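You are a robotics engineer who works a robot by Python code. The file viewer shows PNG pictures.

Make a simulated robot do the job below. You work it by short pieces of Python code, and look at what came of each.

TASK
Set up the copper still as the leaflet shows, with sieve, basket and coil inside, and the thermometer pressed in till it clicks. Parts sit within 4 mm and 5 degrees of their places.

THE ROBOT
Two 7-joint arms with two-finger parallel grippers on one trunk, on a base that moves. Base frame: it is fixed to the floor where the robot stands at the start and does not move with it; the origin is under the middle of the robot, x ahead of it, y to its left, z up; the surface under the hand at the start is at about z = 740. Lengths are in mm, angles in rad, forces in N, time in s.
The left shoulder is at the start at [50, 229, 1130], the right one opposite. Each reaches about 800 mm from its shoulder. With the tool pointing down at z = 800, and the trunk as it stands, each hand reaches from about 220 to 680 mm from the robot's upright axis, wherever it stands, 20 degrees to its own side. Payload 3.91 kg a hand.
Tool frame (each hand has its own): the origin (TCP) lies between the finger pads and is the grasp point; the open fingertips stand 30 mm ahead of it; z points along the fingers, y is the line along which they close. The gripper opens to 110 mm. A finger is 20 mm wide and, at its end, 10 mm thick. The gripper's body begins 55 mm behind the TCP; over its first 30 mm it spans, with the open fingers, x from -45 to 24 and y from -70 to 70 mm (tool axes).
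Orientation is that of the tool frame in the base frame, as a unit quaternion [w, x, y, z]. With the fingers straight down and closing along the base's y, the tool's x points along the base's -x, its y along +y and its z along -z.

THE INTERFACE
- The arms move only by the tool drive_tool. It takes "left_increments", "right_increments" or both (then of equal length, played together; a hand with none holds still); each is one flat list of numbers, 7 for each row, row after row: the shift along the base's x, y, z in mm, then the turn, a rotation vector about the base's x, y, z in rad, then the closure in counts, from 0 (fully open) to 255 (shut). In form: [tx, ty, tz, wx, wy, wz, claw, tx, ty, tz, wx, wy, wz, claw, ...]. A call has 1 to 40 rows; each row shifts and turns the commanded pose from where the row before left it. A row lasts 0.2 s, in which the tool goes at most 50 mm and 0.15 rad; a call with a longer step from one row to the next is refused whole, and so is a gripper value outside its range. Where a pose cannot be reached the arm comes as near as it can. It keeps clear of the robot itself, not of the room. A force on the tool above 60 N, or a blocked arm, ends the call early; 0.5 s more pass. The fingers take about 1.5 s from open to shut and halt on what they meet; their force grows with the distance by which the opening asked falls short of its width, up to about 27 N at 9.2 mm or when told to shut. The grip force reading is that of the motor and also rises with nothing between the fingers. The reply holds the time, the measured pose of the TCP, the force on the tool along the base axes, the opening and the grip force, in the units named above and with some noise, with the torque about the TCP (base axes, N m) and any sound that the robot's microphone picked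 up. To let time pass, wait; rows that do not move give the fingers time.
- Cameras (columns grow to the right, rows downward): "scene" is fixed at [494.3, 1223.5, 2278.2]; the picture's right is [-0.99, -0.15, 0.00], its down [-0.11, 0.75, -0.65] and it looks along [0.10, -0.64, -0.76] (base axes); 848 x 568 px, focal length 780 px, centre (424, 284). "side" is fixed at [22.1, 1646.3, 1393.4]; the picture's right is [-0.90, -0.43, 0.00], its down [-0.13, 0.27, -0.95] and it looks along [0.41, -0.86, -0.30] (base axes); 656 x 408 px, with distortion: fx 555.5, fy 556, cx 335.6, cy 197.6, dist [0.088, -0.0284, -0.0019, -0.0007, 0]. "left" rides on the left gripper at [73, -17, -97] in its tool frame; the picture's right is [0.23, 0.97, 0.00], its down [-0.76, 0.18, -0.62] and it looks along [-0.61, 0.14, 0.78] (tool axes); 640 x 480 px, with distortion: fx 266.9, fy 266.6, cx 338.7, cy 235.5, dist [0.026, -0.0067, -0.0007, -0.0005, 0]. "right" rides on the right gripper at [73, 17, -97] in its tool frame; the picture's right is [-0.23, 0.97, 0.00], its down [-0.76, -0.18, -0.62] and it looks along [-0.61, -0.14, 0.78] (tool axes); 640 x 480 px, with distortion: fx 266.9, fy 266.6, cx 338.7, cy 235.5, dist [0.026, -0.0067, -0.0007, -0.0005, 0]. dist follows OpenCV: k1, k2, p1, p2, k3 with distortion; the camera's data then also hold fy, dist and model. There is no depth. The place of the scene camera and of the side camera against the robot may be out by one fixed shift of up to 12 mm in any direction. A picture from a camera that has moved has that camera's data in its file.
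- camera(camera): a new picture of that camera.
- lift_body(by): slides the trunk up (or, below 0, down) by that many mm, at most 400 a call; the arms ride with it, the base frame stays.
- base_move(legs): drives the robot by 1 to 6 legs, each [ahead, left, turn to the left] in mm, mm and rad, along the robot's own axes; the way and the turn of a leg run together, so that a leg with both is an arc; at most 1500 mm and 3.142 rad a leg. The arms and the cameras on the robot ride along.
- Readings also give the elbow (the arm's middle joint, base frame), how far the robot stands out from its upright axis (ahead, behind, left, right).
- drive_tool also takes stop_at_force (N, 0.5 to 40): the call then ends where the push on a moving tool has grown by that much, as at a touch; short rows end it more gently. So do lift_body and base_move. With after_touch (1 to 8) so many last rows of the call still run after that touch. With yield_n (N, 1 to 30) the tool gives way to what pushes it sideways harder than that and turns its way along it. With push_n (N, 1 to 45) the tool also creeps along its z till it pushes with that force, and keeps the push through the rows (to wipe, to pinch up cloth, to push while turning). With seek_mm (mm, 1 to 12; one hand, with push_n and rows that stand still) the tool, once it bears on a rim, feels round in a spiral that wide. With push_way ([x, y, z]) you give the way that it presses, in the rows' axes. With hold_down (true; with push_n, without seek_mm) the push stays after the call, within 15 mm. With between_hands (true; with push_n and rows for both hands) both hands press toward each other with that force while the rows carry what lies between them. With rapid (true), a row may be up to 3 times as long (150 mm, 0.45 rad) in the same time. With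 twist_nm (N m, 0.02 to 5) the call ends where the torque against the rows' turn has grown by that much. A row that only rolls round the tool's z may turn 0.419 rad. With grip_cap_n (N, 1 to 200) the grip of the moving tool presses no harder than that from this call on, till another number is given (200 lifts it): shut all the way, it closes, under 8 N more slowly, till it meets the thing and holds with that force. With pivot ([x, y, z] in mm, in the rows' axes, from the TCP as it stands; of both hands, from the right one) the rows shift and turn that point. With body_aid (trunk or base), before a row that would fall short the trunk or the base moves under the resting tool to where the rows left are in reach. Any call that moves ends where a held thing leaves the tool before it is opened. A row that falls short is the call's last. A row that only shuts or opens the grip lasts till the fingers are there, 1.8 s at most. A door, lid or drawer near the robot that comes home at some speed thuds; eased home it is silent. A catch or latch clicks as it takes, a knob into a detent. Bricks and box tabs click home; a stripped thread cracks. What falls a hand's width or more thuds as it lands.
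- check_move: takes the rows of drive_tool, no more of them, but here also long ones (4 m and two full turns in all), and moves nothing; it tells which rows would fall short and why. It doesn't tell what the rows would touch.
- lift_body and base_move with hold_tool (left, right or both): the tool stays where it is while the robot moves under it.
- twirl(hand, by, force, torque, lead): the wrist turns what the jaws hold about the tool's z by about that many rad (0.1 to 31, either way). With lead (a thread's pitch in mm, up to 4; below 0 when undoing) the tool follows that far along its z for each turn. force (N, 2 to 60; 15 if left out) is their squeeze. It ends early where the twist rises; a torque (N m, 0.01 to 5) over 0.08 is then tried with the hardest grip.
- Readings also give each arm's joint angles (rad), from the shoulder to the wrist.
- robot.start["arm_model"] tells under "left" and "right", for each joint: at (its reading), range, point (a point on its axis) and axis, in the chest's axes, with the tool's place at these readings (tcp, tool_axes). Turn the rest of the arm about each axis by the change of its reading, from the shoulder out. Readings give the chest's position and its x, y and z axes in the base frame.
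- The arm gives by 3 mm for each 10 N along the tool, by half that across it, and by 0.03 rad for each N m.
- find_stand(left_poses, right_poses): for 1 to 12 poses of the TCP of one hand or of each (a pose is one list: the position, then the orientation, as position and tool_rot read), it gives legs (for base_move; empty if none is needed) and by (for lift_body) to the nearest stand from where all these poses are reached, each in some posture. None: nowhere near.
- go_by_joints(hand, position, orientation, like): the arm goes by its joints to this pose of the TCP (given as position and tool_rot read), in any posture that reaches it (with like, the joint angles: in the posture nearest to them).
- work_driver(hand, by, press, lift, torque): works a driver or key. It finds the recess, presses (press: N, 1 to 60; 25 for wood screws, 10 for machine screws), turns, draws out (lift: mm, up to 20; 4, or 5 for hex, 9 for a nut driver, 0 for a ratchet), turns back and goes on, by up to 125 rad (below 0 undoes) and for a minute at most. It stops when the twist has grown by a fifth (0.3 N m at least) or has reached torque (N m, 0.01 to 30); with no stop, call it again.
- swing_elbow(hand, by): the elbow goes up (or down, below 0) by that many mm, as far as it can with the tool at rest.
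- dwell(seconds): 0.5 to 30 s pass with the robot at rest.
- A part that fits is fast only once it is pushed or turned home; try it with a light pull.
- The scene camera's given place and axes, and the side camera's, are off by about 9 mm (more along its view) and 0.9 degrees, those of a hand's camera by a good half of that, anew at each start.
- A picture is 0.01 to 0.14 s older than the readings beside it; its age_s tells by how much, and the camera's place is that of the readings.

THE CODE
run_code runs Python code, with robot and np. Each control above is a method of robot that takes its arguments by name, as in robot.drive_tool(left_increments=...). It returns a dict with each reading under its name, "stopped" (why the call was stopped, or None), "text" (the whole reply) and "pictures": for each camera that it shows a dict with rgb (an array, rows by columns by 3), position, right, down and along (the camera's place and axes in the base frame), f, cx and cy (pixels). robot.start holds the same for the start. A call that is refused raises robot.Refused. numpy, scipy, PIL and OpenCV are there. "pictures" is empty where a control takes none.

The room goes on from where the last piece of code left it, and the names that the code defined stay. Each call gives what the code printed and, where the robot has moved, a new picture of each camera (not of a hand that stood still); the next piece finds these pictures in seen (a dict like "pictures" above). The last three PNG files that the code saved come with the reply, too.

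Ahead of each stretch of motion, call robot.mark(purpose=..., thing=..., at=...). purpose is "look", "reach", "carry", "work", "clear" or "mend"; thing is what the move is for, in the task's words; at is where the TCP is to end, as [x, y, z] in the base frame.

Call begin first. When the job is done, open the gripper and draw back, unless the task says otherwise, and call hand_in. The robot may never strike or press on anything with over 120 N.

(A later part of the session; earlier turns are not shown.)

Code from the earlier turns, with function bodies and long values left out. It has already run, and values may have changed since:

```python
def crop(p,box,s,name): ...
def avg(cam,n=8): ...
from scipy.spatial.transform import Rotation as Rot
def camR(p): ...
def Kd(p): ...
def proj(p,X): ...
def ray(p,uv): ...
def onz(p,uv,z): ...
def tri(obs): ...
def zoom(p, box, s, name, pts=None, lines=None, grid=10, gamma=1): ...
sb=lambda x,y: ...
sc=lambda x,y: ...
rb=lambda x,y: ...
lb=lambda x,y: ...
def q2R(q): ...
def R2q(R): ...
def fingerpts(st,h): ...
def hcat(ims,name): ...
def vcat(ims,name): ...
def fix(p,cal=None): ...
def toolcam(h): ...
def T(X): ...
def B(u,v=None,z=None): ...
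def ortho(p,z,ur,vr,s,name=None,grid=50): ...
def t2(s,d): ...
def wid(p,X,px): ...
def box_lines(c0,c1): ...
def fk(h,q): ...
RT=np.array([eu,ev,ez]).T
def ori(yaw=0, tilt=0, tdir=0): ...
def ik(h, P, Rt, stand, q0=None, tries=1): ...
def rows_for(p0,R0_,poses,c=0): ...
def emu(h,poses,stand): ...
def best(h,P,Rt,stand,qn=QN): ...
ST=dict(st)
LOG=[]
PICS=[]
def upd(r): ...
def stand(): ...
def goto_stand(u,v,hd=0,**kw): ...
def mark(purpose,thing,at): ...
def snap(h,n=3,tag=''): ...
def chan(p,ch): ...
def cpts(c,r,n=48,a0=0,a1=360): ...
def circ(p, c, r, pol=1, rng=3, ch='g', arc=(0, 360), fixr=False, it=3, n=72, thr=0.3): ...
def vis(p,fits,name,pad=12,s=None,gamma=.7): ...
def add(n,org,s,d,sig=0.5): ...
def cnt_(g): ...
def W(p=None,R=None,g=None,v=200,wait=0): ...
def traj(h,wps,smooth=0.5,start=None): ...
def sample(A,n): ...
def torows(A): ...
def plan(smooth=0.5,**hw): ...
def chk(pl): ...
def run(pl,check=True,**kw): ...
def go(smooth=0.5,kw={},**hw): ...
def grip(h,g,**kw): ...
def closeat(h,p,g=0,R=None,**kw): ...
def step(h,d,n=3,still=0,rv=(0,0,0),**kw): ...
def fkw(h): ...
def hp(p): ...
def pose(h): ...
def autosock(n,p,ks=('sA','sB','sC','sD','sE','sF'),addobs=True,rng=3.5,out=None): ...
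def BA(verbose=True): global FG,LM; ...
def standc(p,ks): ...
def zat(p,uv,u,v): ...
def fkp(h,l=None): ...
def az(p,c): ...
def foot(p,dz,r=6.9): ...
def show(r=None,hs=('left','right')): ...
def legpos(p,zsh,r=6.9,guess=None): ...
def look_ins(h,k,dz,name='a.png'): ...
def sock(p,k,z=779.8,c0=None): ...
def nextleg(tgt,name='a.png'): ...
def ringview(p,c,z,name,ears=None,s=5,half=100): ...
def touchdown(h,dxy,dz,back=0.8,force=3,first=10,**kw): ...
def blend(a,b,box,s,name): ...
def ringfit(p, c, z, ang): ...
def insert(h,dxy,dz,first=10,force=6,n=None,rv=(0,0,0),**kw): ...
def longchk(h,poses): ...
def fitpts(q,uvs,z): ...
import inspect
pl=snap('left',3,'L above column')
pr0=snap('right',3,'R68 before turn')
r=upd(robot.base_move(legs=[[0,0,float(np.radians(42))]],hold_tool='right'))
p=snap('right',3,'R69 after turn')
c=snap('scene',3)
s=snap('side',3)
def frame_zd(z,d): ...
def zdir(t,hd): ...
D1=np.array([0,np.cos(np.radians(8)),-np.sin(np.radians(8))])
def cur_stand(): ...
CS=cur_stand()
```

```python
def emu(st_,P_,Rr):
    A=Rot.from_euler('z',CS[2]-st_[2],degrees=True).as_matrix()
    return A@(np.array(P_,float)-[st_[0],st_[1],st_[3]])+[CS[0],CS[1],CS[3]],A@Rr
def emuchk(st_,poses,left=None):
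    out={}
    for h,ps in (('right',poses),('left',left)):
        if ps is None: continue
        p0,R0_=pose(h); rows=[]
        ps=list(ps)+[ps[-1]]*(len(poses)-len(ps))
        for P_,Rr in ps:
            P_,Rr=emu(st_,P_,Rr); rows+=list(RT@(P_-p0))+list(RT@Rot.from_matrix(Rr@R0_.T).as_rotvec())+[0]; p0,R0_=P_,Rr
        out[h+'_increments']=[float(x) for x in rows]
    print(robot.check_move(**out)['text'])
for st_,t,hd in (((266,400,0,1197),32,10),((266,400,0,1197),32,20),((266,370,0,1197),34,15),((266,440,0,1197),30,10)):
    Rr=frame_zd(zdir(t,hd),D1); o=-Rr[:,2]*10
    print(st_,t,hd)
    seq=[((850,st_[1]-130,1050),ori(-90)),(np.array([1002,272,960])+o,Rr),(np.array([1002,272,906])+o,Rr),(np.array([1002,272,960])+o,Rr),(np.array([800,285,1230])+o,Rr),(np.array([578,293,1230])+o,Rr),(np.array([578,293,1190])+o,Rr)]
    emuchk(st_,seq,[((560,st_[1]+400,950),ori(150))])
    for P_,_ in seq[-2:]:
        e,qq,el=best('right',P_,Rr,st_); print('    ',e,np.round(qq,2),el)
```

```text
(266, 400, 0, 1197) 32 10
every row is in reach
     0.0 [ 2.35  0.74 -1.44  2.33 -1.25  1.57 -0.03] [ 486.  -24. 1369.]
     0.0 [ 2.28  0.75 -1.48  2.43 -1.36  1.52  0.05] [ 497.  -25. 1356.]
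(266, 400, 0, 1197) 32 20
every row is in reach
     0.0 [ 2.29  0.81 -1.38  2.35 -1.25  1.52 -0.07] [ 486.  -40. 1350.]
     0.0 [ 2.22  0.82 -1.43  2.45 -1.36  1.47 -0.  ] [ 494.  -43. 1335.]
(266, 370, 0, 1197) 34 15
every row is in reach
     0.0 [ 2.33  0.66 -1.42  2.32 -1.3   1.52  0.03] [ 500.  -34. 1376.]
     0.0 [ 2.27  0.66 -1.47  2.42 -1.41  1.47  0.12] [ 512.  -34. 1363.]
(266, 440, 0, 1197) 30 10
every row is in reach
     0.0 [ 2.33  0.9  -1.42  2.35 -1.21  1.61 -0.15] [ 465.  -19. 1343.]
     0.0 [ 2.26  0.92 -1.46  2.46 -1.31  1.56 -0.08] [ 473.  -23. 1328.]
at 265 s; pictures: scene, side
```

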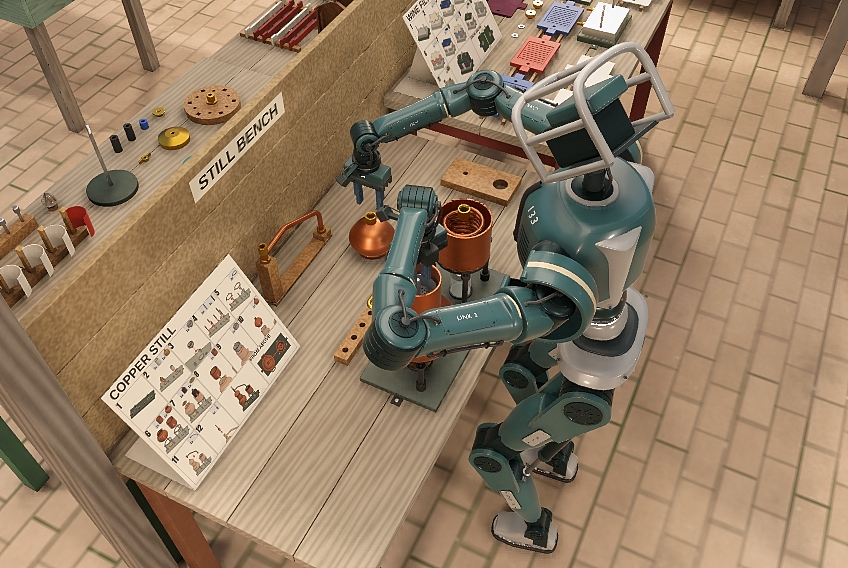

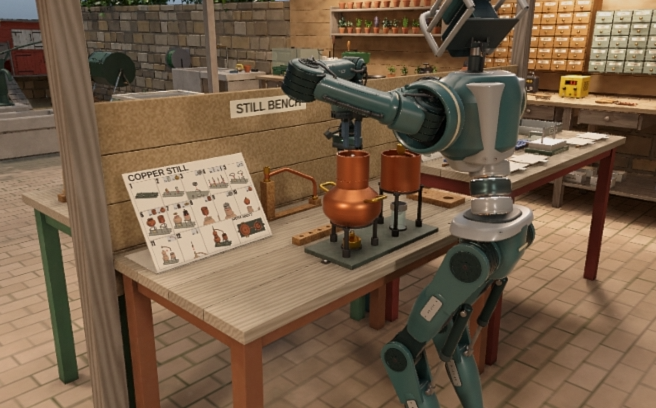

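```python
mark('reach','onion head',(857,66,935))
r=goto_stand(262,398,0,hold_tool='right'); show(r); CS=cur_stand(); print(np.round(CS,1),T(ST['right_elbow']),T(ST['left_elbow']))
p=snap('right',3,'R70 after shift'); q=fix(p); P=hp(p)[0]
a=circ(q,(860,65,865),14.3,pol=-1,rng=4,ch='g'); print('head socket',np.round(a['c'],2),round(a['r'],2),round(a['frac'],2),P,fkp('right'))
```

```text
stand [ 265.1  405.8   -0.4 1198. ]
left uvz [ 579.24  564.88 1111.33] zax [   -4.    -2. -1000.] gap 24.2 gf 0.0 F [0.2  0.69 1.  ] Tq [-0.01 -0.   -0.02] q [2.037, 0.871, -1.672, 2.267, -1.173, 1.578, 0.859]
right uvz [855.07  67.72 934.75] zax [    4.     4. -1000.] gap 47.4 gf 0.0 F [-0.63  0.01 -0.4 ] Tq [ 0.01 -0.05 -0.02] q [1.58, 0.651, -1.883, 0.974, -1.384, 1.318, -1.271]
{'stops so far': 1}
[ 264.2  404.2   -0.3 1198. ] [ 570.24    2.67 1192.  ] [ 508.56  857.77 1295.4 ]
head socket [860.09  65.48 865.  ] 14.27 1.0 [855.07  67.72 934.75] [856.01  67.96 934.25]
at 270 s; pictures: scene, left, side
```

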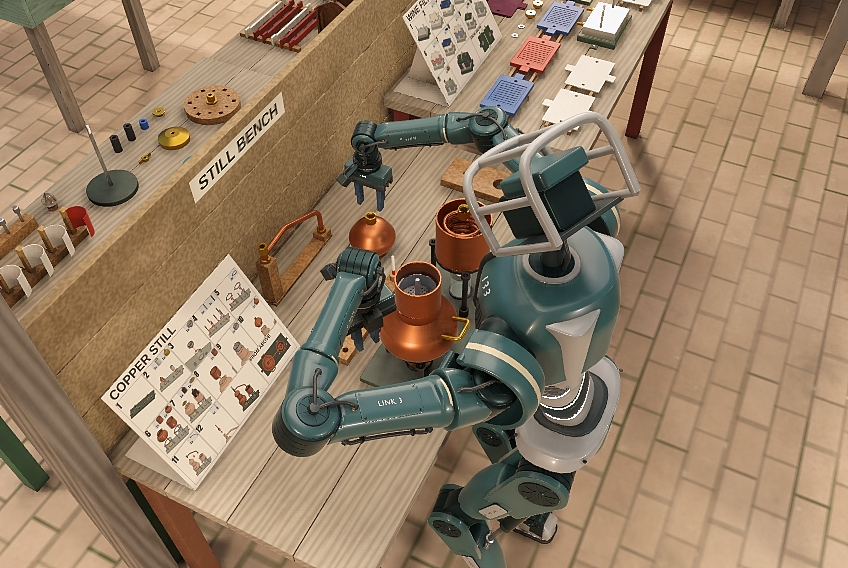

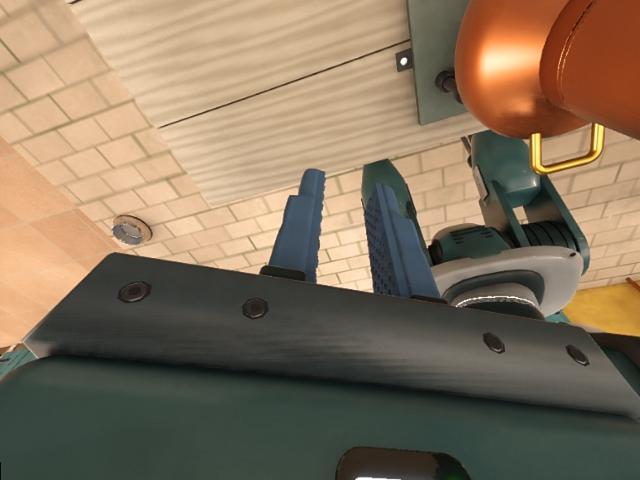

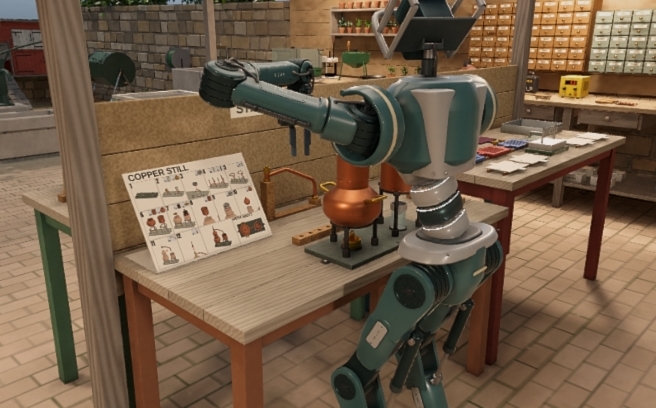

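```python
q70=q
tg=(860.1,65.5,877)
mark('reach','onion head',tg)
r=go(0.4,right=[W((860.1,65.5,903),ori(-90),44,90),W(tg,ori(-90),42,60)])
p=snap('right',3,'R71 at head'); q=fix(p); P=hp(p)[0]
for z in (862,864,866,868):
    a1=circ(q,(860,65.5,z),14.3,pol=-1,rng=3,ch='g'); a2=circ(q70,(860,65.5,z),14.3,pol=-1,rng=3,ch='g'); print(z,np.round(a1['c'][:2],2),round(a1['r'],2),np.round(a2['c'][:2],2),round(a2['r'],2))
print(P,fkp('right'))
zoom(p,(220,30,480,290),4,'r.png',grid=20)
```

```text
check(6 rows): every row is in reach
right uvz [860.37  65.66 875.35] zax [    2.     6. -1000.] gap 41.9 gf 0.1 F [-0.36 -0.85  0.2 ] Tq [-0.01  0.04  0.01] q [1.457, 0.586, -1.876, 0.841, -1.386, 1.232, -1.34]
{'stops so far': 1}
862 [861.16  64.56] 14.45 [859.92  64.19] 14.53
864 [861.41  65.87] 14.18 [860.03  65.05] 14.35
866 [861.65  67.17] 13.9 [860.15  65.92] 14.17
868 [861.89  68.47] 13.62 [860.27  66.79] 14.0
[860.37  65.66 875.35] [860.32  65.96 875.79]
at 272 s; pictures: scene, right, side, r.png
```

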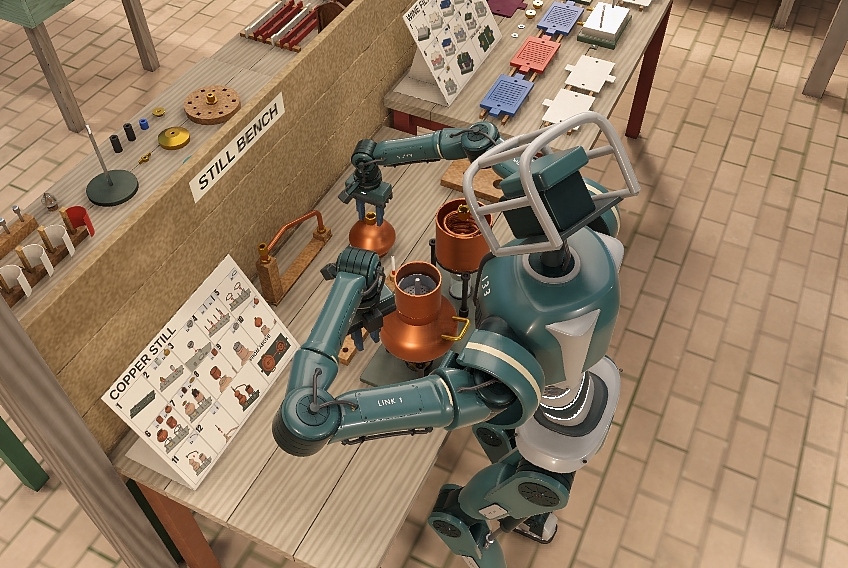

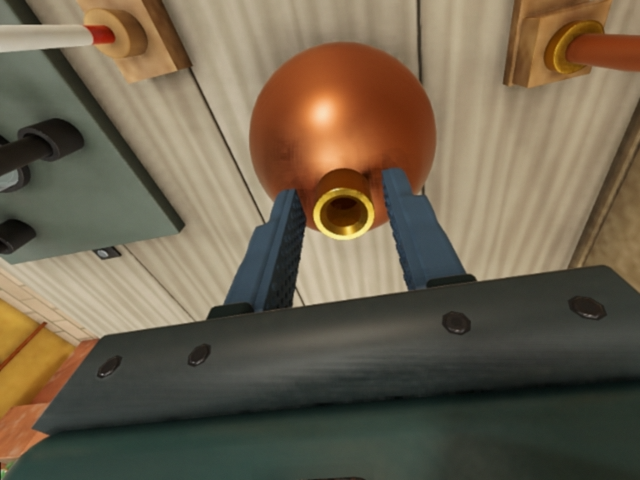

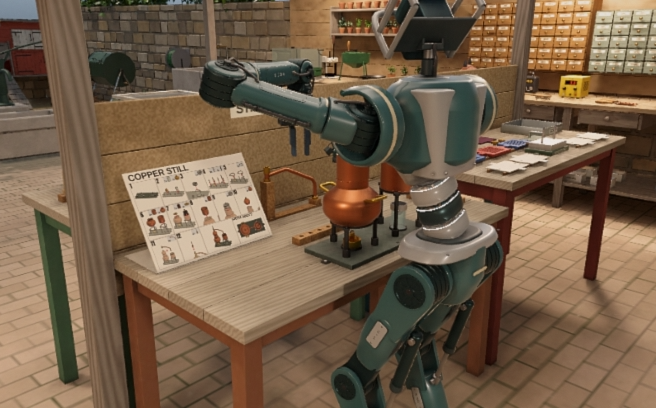

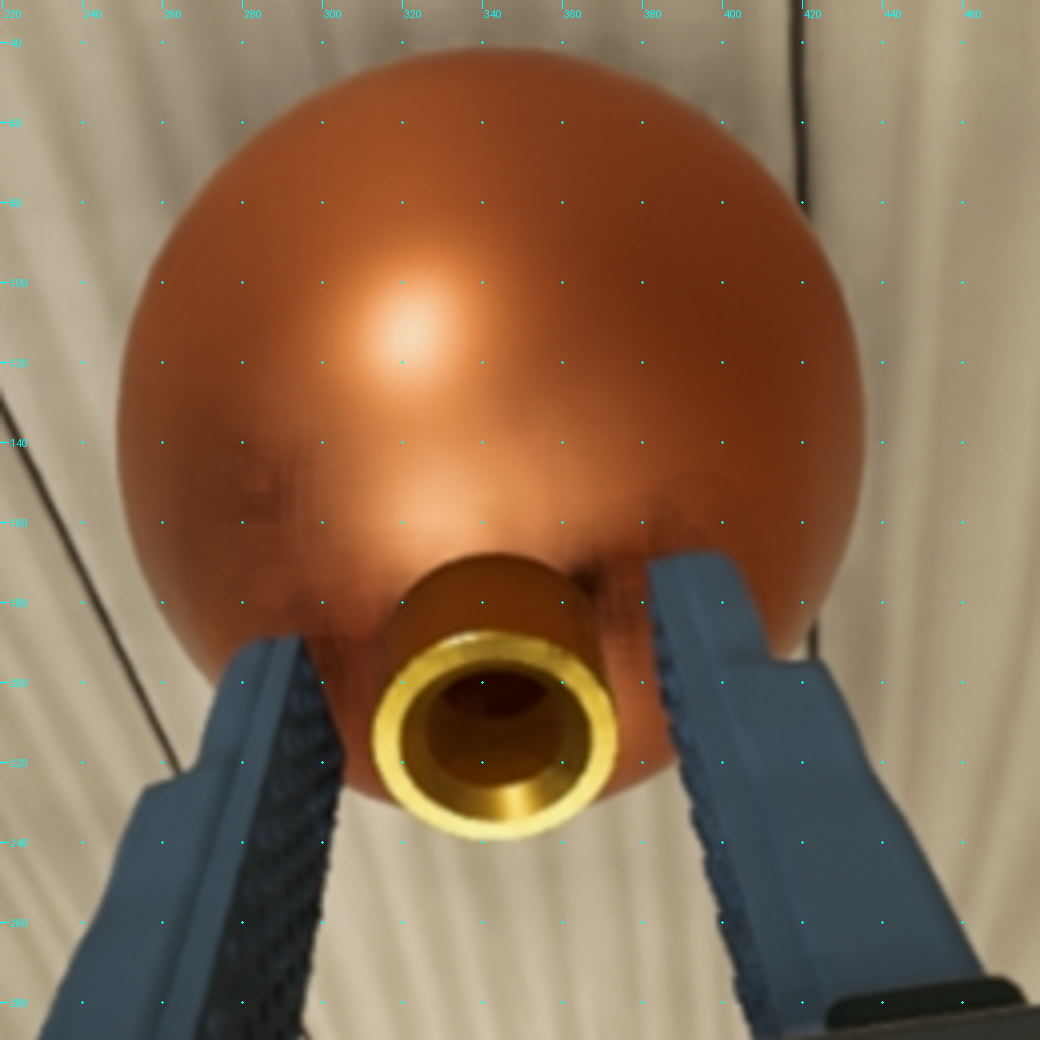

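```python
r=closeat('right',(861.2,64.9,873.8),R=ori(-90))
pg=snap('right',3,'R72 head gripped'); PG,RG=hp(pg); print(PG,fkp('right'))
mark('carry','onion head',(576,354.5,1205))
r=step('right',(0,0,16),n=3,still=2)
p=snap('right',3,'R73 head lifted'); q=fix(p); P=hp(p)[0]
for dz in (9,11,13):
    a=circ(q,(P[0],P[1],P[2]-dz),14.4,pol=-1,rng=2.5,ch='g'); print(np.round(a['c']-P,2),round(a['r'],2),a['frac'])
print(P,fkp('right'))
blend(pg,p,(220,30,480,290),4,'r.png')
```

```text
right uvz [859.62  64.8  874.79] zax [   -2.    -6. -1000.] gap 28.0 gf 27.0 F [-1.14 -0.05  0.3 ] Tq [-0.02 -0.02 -0.01] q [1.454, 0.576, -1.88, 0.822, -1.389, 1.236, -1.337]
{'stops so far': 1}
[859.62  64.8  874.79] [861.2   63.72 874.37]
right uvz [860.5   64.73 890.61] zax [   -3.    -5. -1000.] gap 28.0 gf 26.8 F [ 1.17  0.27 -3.3 ] Tq [0.   0.03 0.01] q [1.484, 0.59, -1.876, 0.85, -1.391, 1.264, -1.326]
{'left_mean force': [0.09, 0.44, -0.03], 'right_mean force': [0.22, 0.3, -2.66], 'stops so far': 1}
[ 0.37  1.8  -9.  ] 14.04 0.9444444444444444
[  0.08   0.47 -11.  ] 14.32 0.9444444444444444
[ -0.21  -0.86 -13.  ] 14.6 0.9444444444444444
[860.5   64.73 890.61] [861.82  64.29 889.88]
at 274 s; pictures: scene, right, side, r.png
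```

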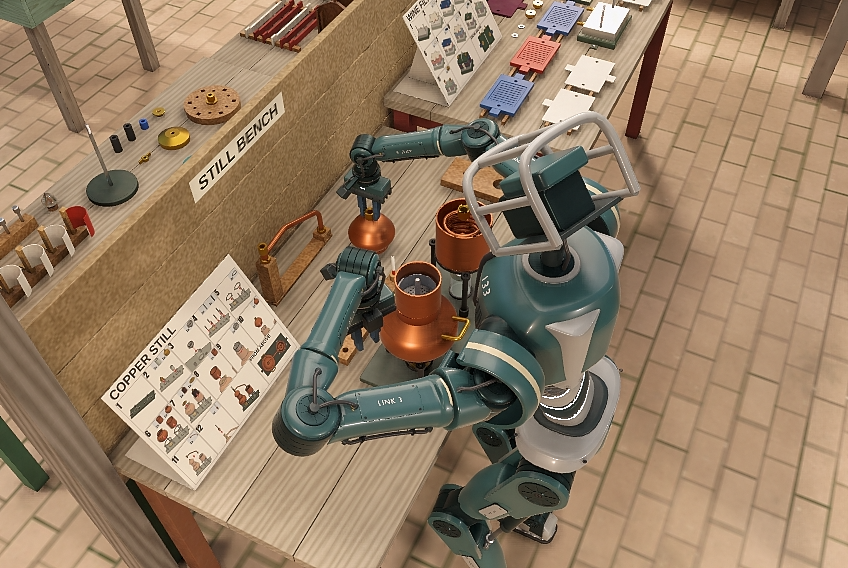

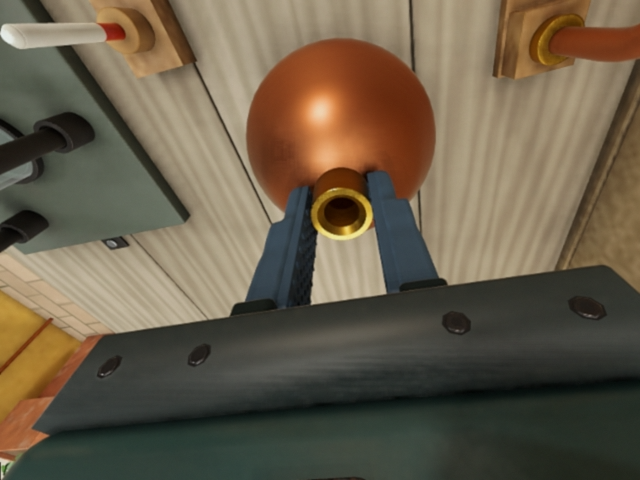

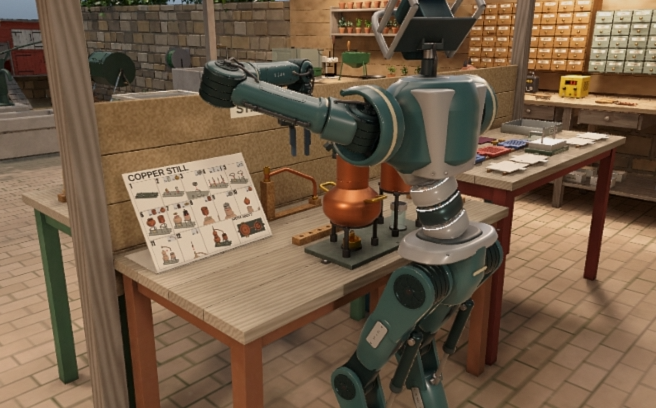

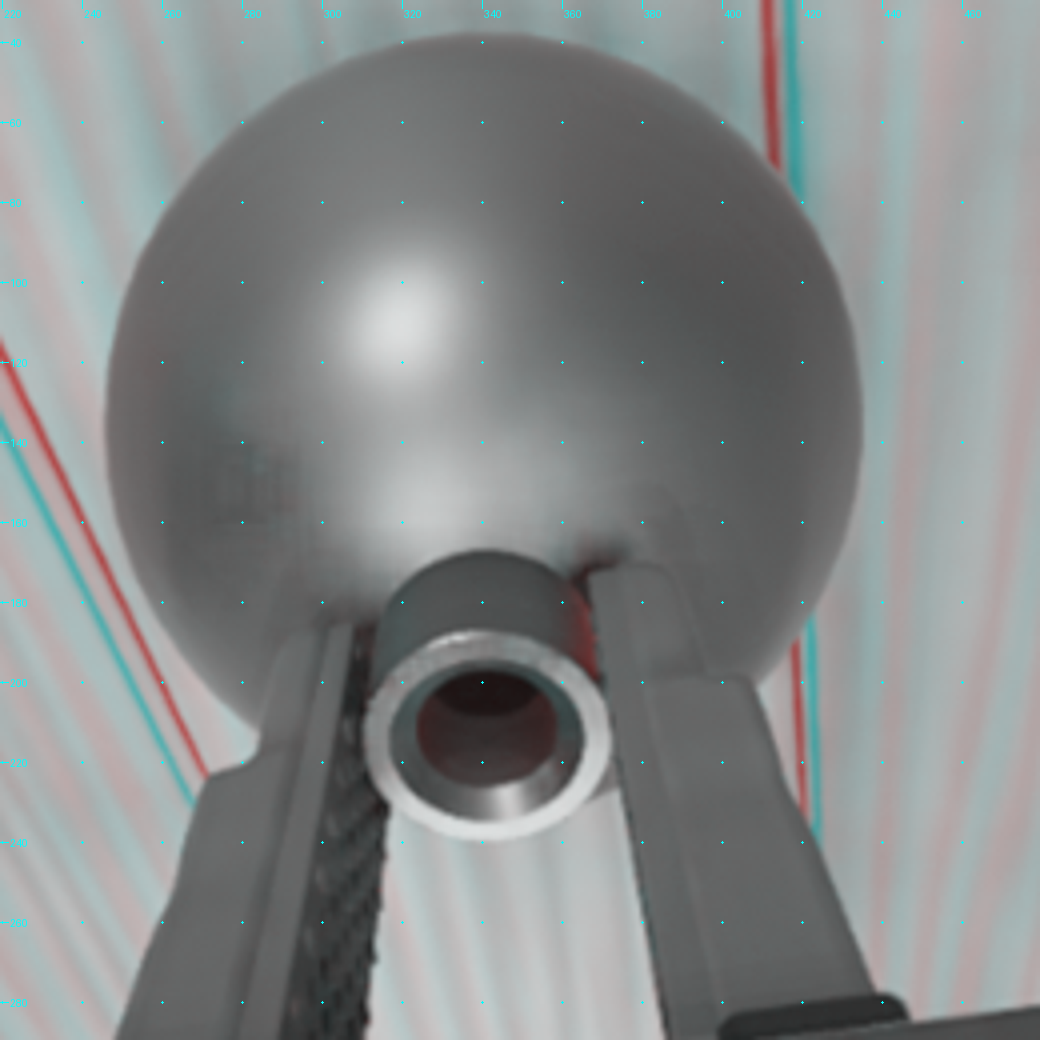

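```python
p73=p
RH=Rot.from_rotvec([-0.003,0.001,0]).as_matrix()@ori(-90); print(RH[:,2]*1000)
r=go(0.5,right=[W((852,73,965),RH,0,150),W((700,235,1208),RH,0,205),W((586,345,1226),RH,0,170),W((576.2,354.8,1220),RH,0,80),W((576.2,354.8,1203),RH,0,60)])
p=snap('right',3,'R74 head over column'); q=fix(p); P,Rr=hp(p); print(P,fkp('right'),T(ST['right_elbow']))
blend(p73,p,(150,0,550,290),2.8,'r.png')
c=snap('scene',4); zoom(c,(370,200,480,370),6,'c.png',grid=0)
s=snap('side',4); zoom(s,(310,100,400,240),7,'s.png',grid=0)
```

```text
[   -1.    -3. -1000.]
check(21 rows): every row is in reach
right uvz [ 575.89  356.67 1202.39] zax [   -3.    -3. -1000.] gap 28.0 gf 27.0 F [ 0.76 -0.07 -3.4 ] Tq [0.02 0.01 0.07] q [2.236, 0.443, -1.606, 1.951, -0.916, 1.588, -0.075]
{'stops so far': 1}
[ 575.89  356.67 1202.39] [ 577.26  354.91 1202.08] [ 540.74   60.08 1373.7 ]
at 278 s; pictures: scene, right, side, r.png, c.png, s.png
```

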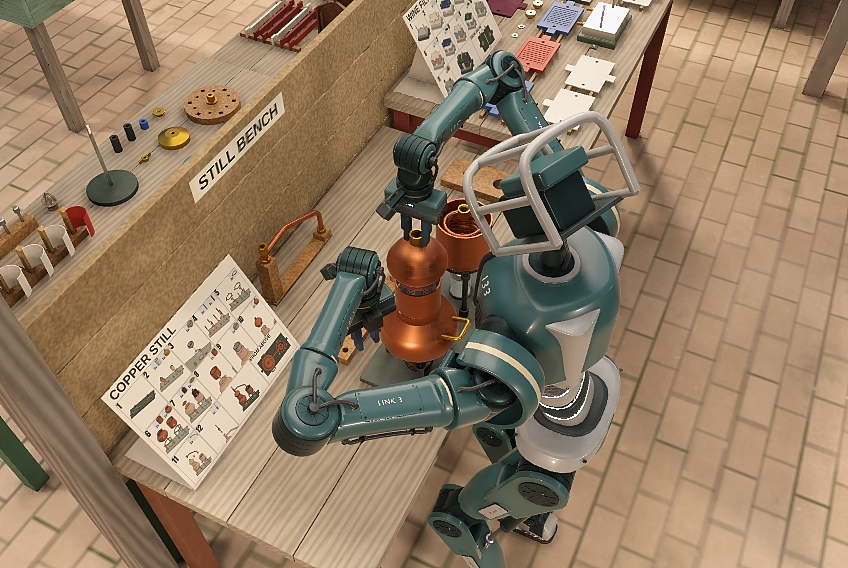

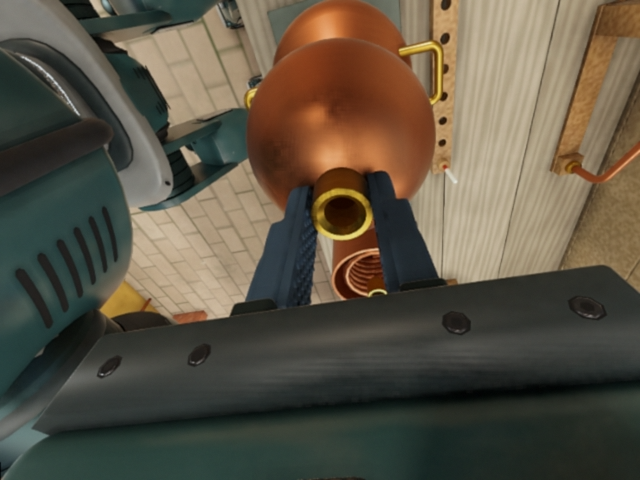

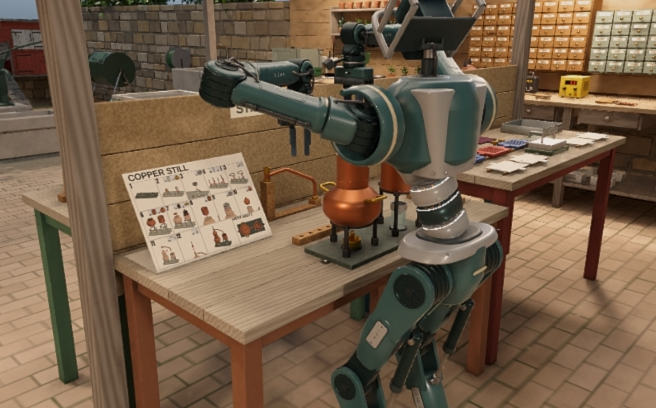

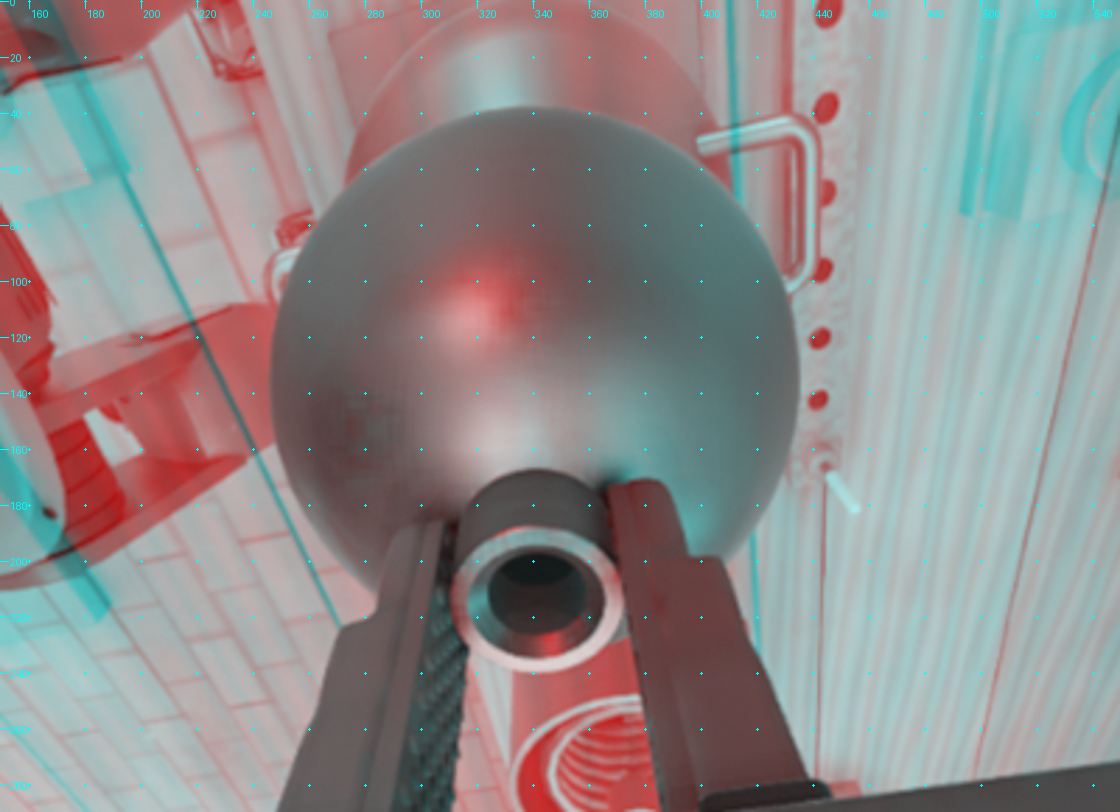

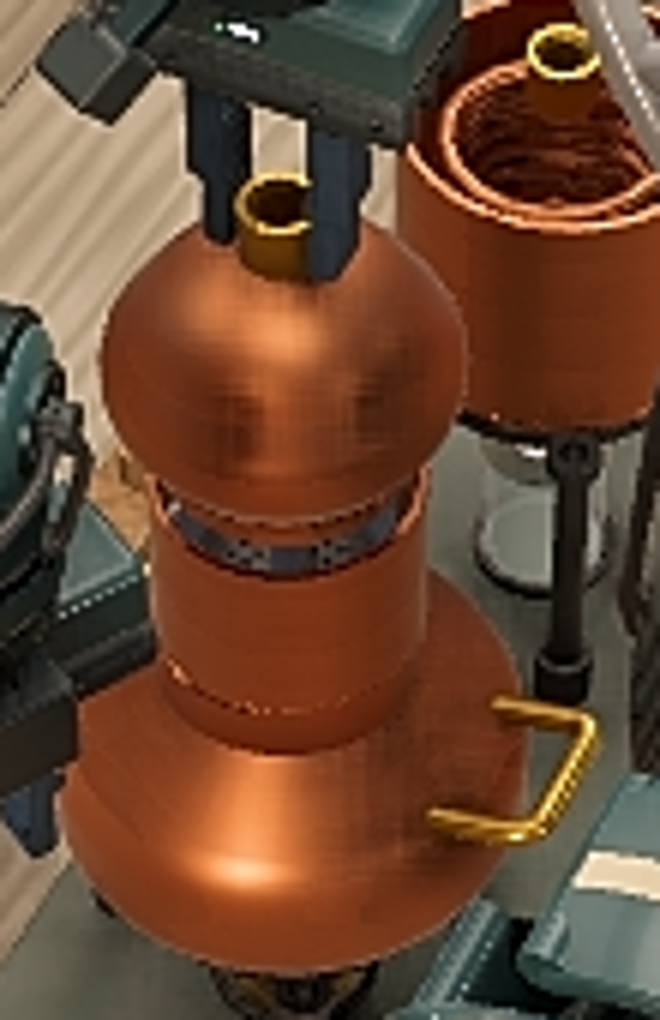

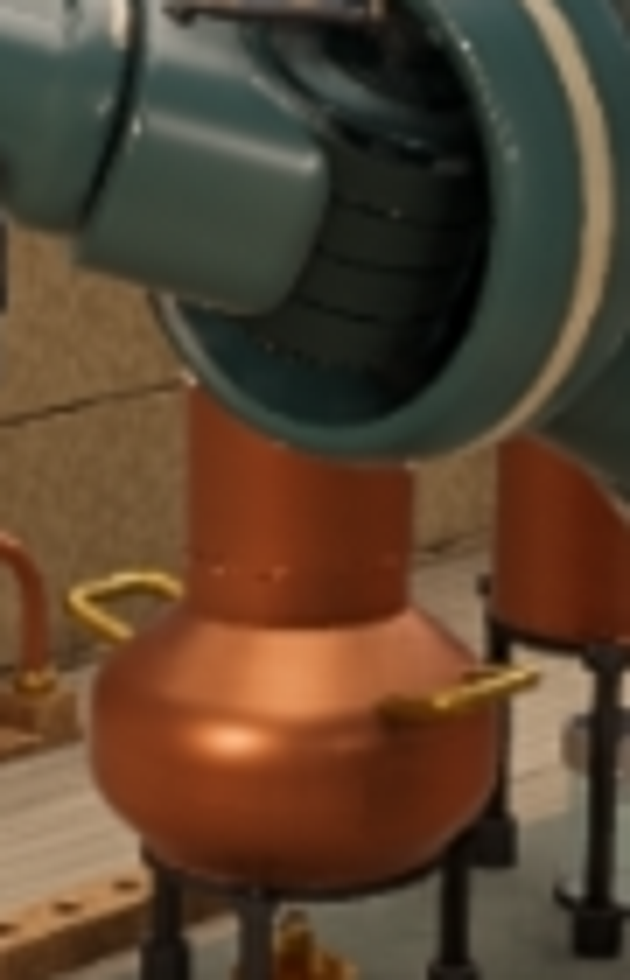

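```python
def tagp(t): return [x for x in PICS if x['tag'].startswith(t)][-1]
p74=p
ims=[]
for t,box in (('R74',(385,25,465,115)),('R66',(430,0,520,110)),('R64',(420,0,500,110))):
    ims.append(zoom(tagp(t),box,5,None,grid=10))
hcat(ims,'r.png') if len(inspect.signature(hcat).parameters)>1 else hcat(ims).save('r.png')
for t,arc in (('R74',(35,150)),('R66',(-15,130)),('R64',(-15,130)),('R50',(-15,130))):
    qq=fix(tagp(t))
    for z in (895,905):
        a=circ(qq,(578,354.5,z),89,pol=-1,rng=5,ch='sat',arc=arc); print(t,z,np.round(a['c'],2),round(a['r'],2),round(a['frac'],2),end=' | ')
    print(hp(tagp(t))[0])
qq=fix(tagp('R66'))
for z in (1055,1056.5,1058):
    a=circ(qq,(576.3,355.5,z),49.3,pol=-1,rng=2.5,ch='g',arc=(0,120)); print('col',np.round(a['c'],2),round(a['r'],2),round(a['frac'],2))
```

```text
R74 895 [577.12 353.42 895.  ] 91.9 0.69 | R74 905 [577.45 355.28 905.  ] 89.55 0.69 | [ 575.89  356.67 1202.39]
R66 895 [574.55 352.07 895.  ] 95.06 0.56 | R66 905 [576.53 354.33 905.  ] 91.18 0.54 | [ 576.13  355.38 1047.49]
R64 895 [574.68 351.72 895.  ] 94.38 0.57 | R64 905 [576.6  353.78 905.  ] 90.85 0.57 | [ 579.29  354.04 1071.25]
R50 895 [574.22 350.55 895.  ] 96.01 0.57 | R50 905 [576.37 353.17 905.  ] 91.73 0.57 | [ 576.07  357.29 1027.63]
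col [ 576.07  354.87 1055.  ] 49.59 0.74
col [ 576.92  355.8  1056.5 ] 48.71 0.74
col [ 577.77  356.77 1058.  ] 47.79 0.74
at 278 s; pictures: r.png
```

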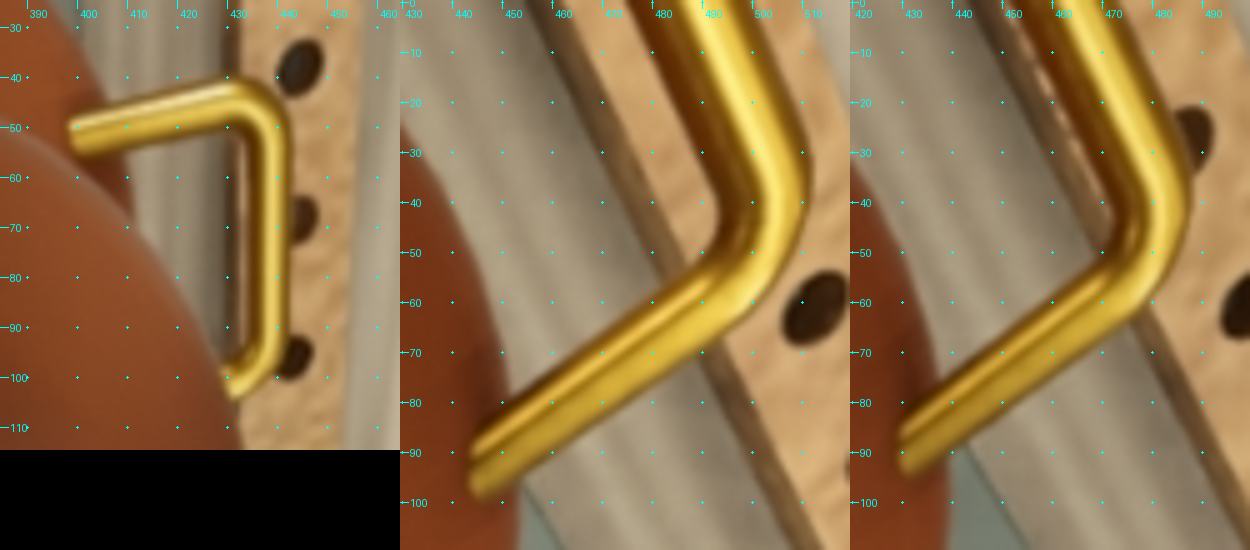

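```python
mark('carry','onion head',(576.5,354.5,1178))
r=insert('right',(0.6,-2.2),36,first=8,force=7)
p=snap('right',3,'R75 head down'); q=fix(p); P,Rr=hp(p); print(P,fkp('right'))
a=circ(q,(578,354.5,912),88,pol=-1,rng=5,ch='sat',arc=(35,150)); print('belly',np.round(a['c'],2),round(a['r'],2))
blend(p74,p,(150,0,550,310),2.8,'r.png')
c=snap('scene',4); zoom(c,(370,200,480,370),6,'c.png',grid=0)
```

```text
STOPPED: stopped in row 9 (right hand): the force on the tool changed by as much as was asked; the 
right uvz [ 577.89  353.41 1175.81] zax [   -2.    -5. -1000.] gap 28.0 gf 27.0 F [ 0.51  0.69 -2.8 ] Tq [ 0.02 -0.03 -0.04] q [2.192, 0.457, -1.632, 2.011, -0.974, 1.539, -0.052]
{'stops so far': 1}
travel 27.1 fk [ 577.73  352.02 1174.99]
[ 577.89  353.41 1175.81] [ 577.73  352.02 1174.99]
belly [578.9  355.15 912.  ] 88.32
at 281 s; pictures: scene, right, side, r.png, c.png
```

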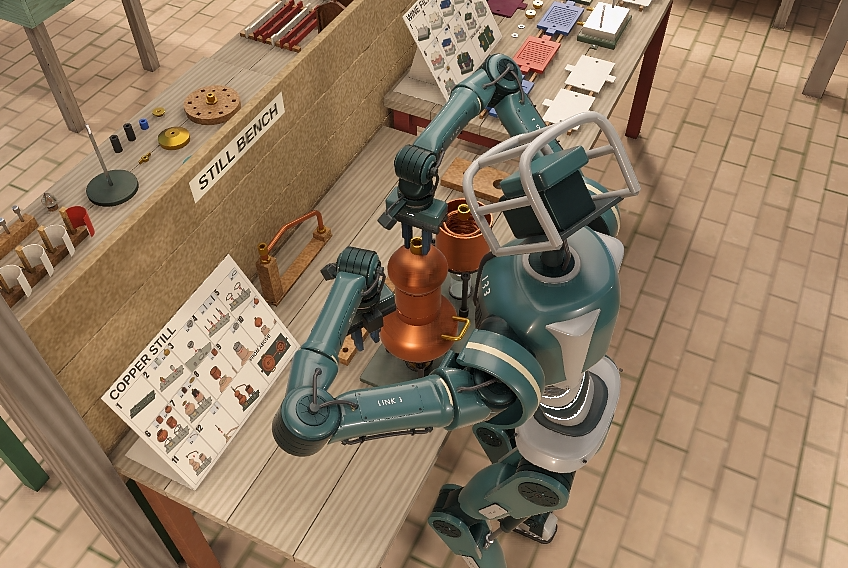

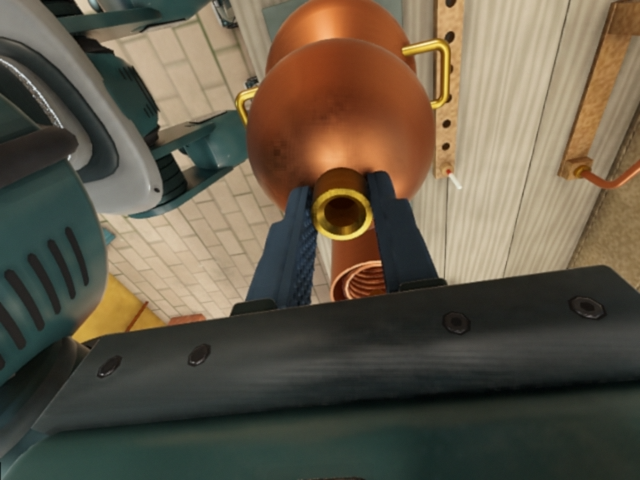

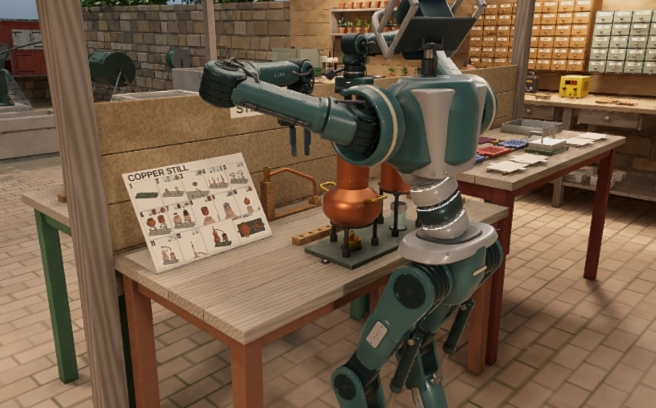

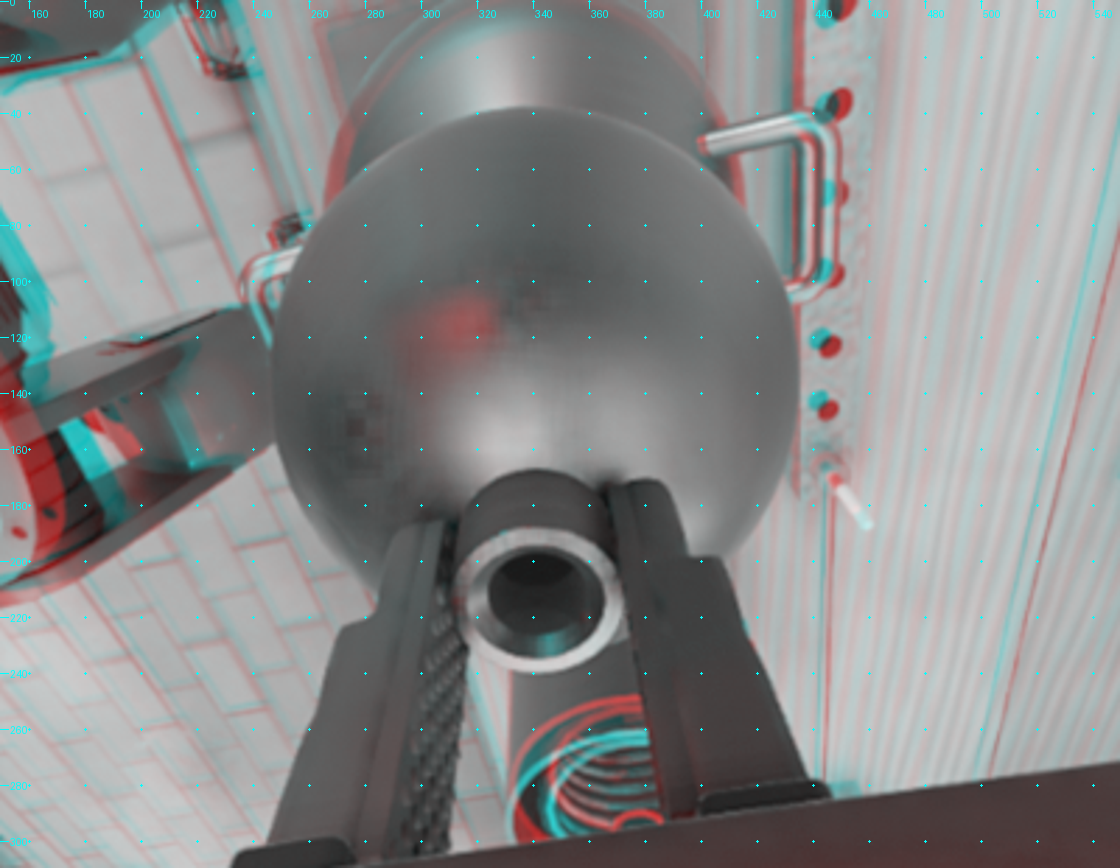

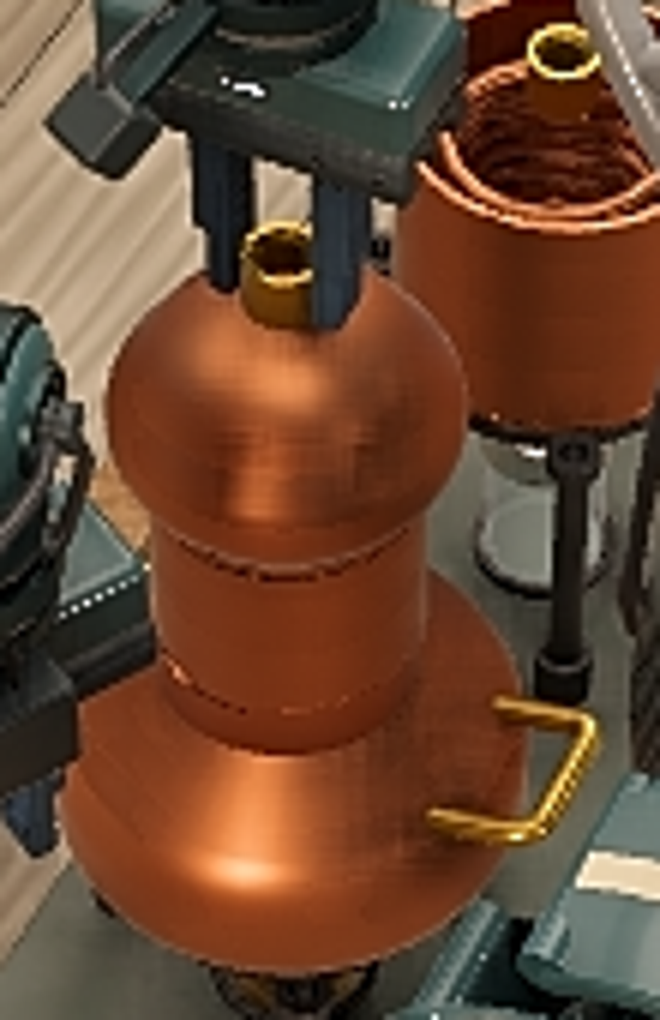

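```python
PT=[(1002,333,935),(1002,333,888),(1002,272,906),(1002,234,912),(1000,110,855),(1002,93,770)]
for i,pp in enumerate(PICS):
    qq=fix(pp); out=[]
    for k,X in enumerate(PT):
        Xb=B(*X); fr=((Xb-qq['position'])@qq['along'])>30; uv=proj(qq,Xb)[0]
        if fr and 5<uv[0]<635 and 5<uv[1]<255 and abs(np.linalg.norm(Xb-qq['position'])/((Xb-qq['position'])@qq['along']))<1.8: out.append(k)
    if 0 in out and 2 in out: print(i,pp['cam'],pp['tag'],out,np.round(T(qq['position'])),np.round(proj(qq,B(*PT[0]))[0]),round(np.linalg.norm(B(*PT[2])-qq['position'])))
```

```text
at 281 s; pictures: none, as the robot has not moved
```

```python
for i,pp in enumerate(PICS):
    qq=fix(pp); out=[]
    for k,X in enumerate(PT):
        Xb=B(*X); d=((Xb-qq['position'])@qq['along']); uv=proj(qq,Xb)[0]
        if d>30 and 2<uv[0]<638 and 2<uv[1]<290 and np.linalg.norm(Xb-qq['position'])/d<1.9: out.append(k)
    if len(set(out)&{0,1,2,3,4})>0: print(i,pp['cam'],pp['tag'],out,np.round(T(qq['position'])),round(np.linalg.norm(B(*PT[2])-qq['position'])))
c=snap('scene',8); s=snap('side',8); qc=fix(c); qs=fix(s); C0,S0=c,s
zoom(c,(245,200,345,310),10,'c.png',grid=10,pts=[proj(qc,B(*x))[0] for x in PT])
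zoom(s,(250,155,330,230),12,'s.png',grid=10,pts=[proj(qs,B(*x))[0] for x in PT])
```

```text
3 left standA [4, 5] [ 703.  124. 1140.] 408
8 left mid [4, 5] [ 661.  178. 1115.] 411
103 right R67 over head [4, 5] [ 871.  135. 1028.] 225
113 right R68 before turn [4, 5] [ 872.  134. 1026.] 225
114 right R69 after turn [4, 5] [ 871.  135. 1026.] 224
115 right R70 after shift [4, 5] [ 869.  136. 1027.] 225
119 right R74 head over column [4, 5] [ 590.  425. 1294.] 586
120 right R75 head down [4, 5] [ 592.  422. 1267.] 567
at 281 s; pictures: c.png, s.png
```

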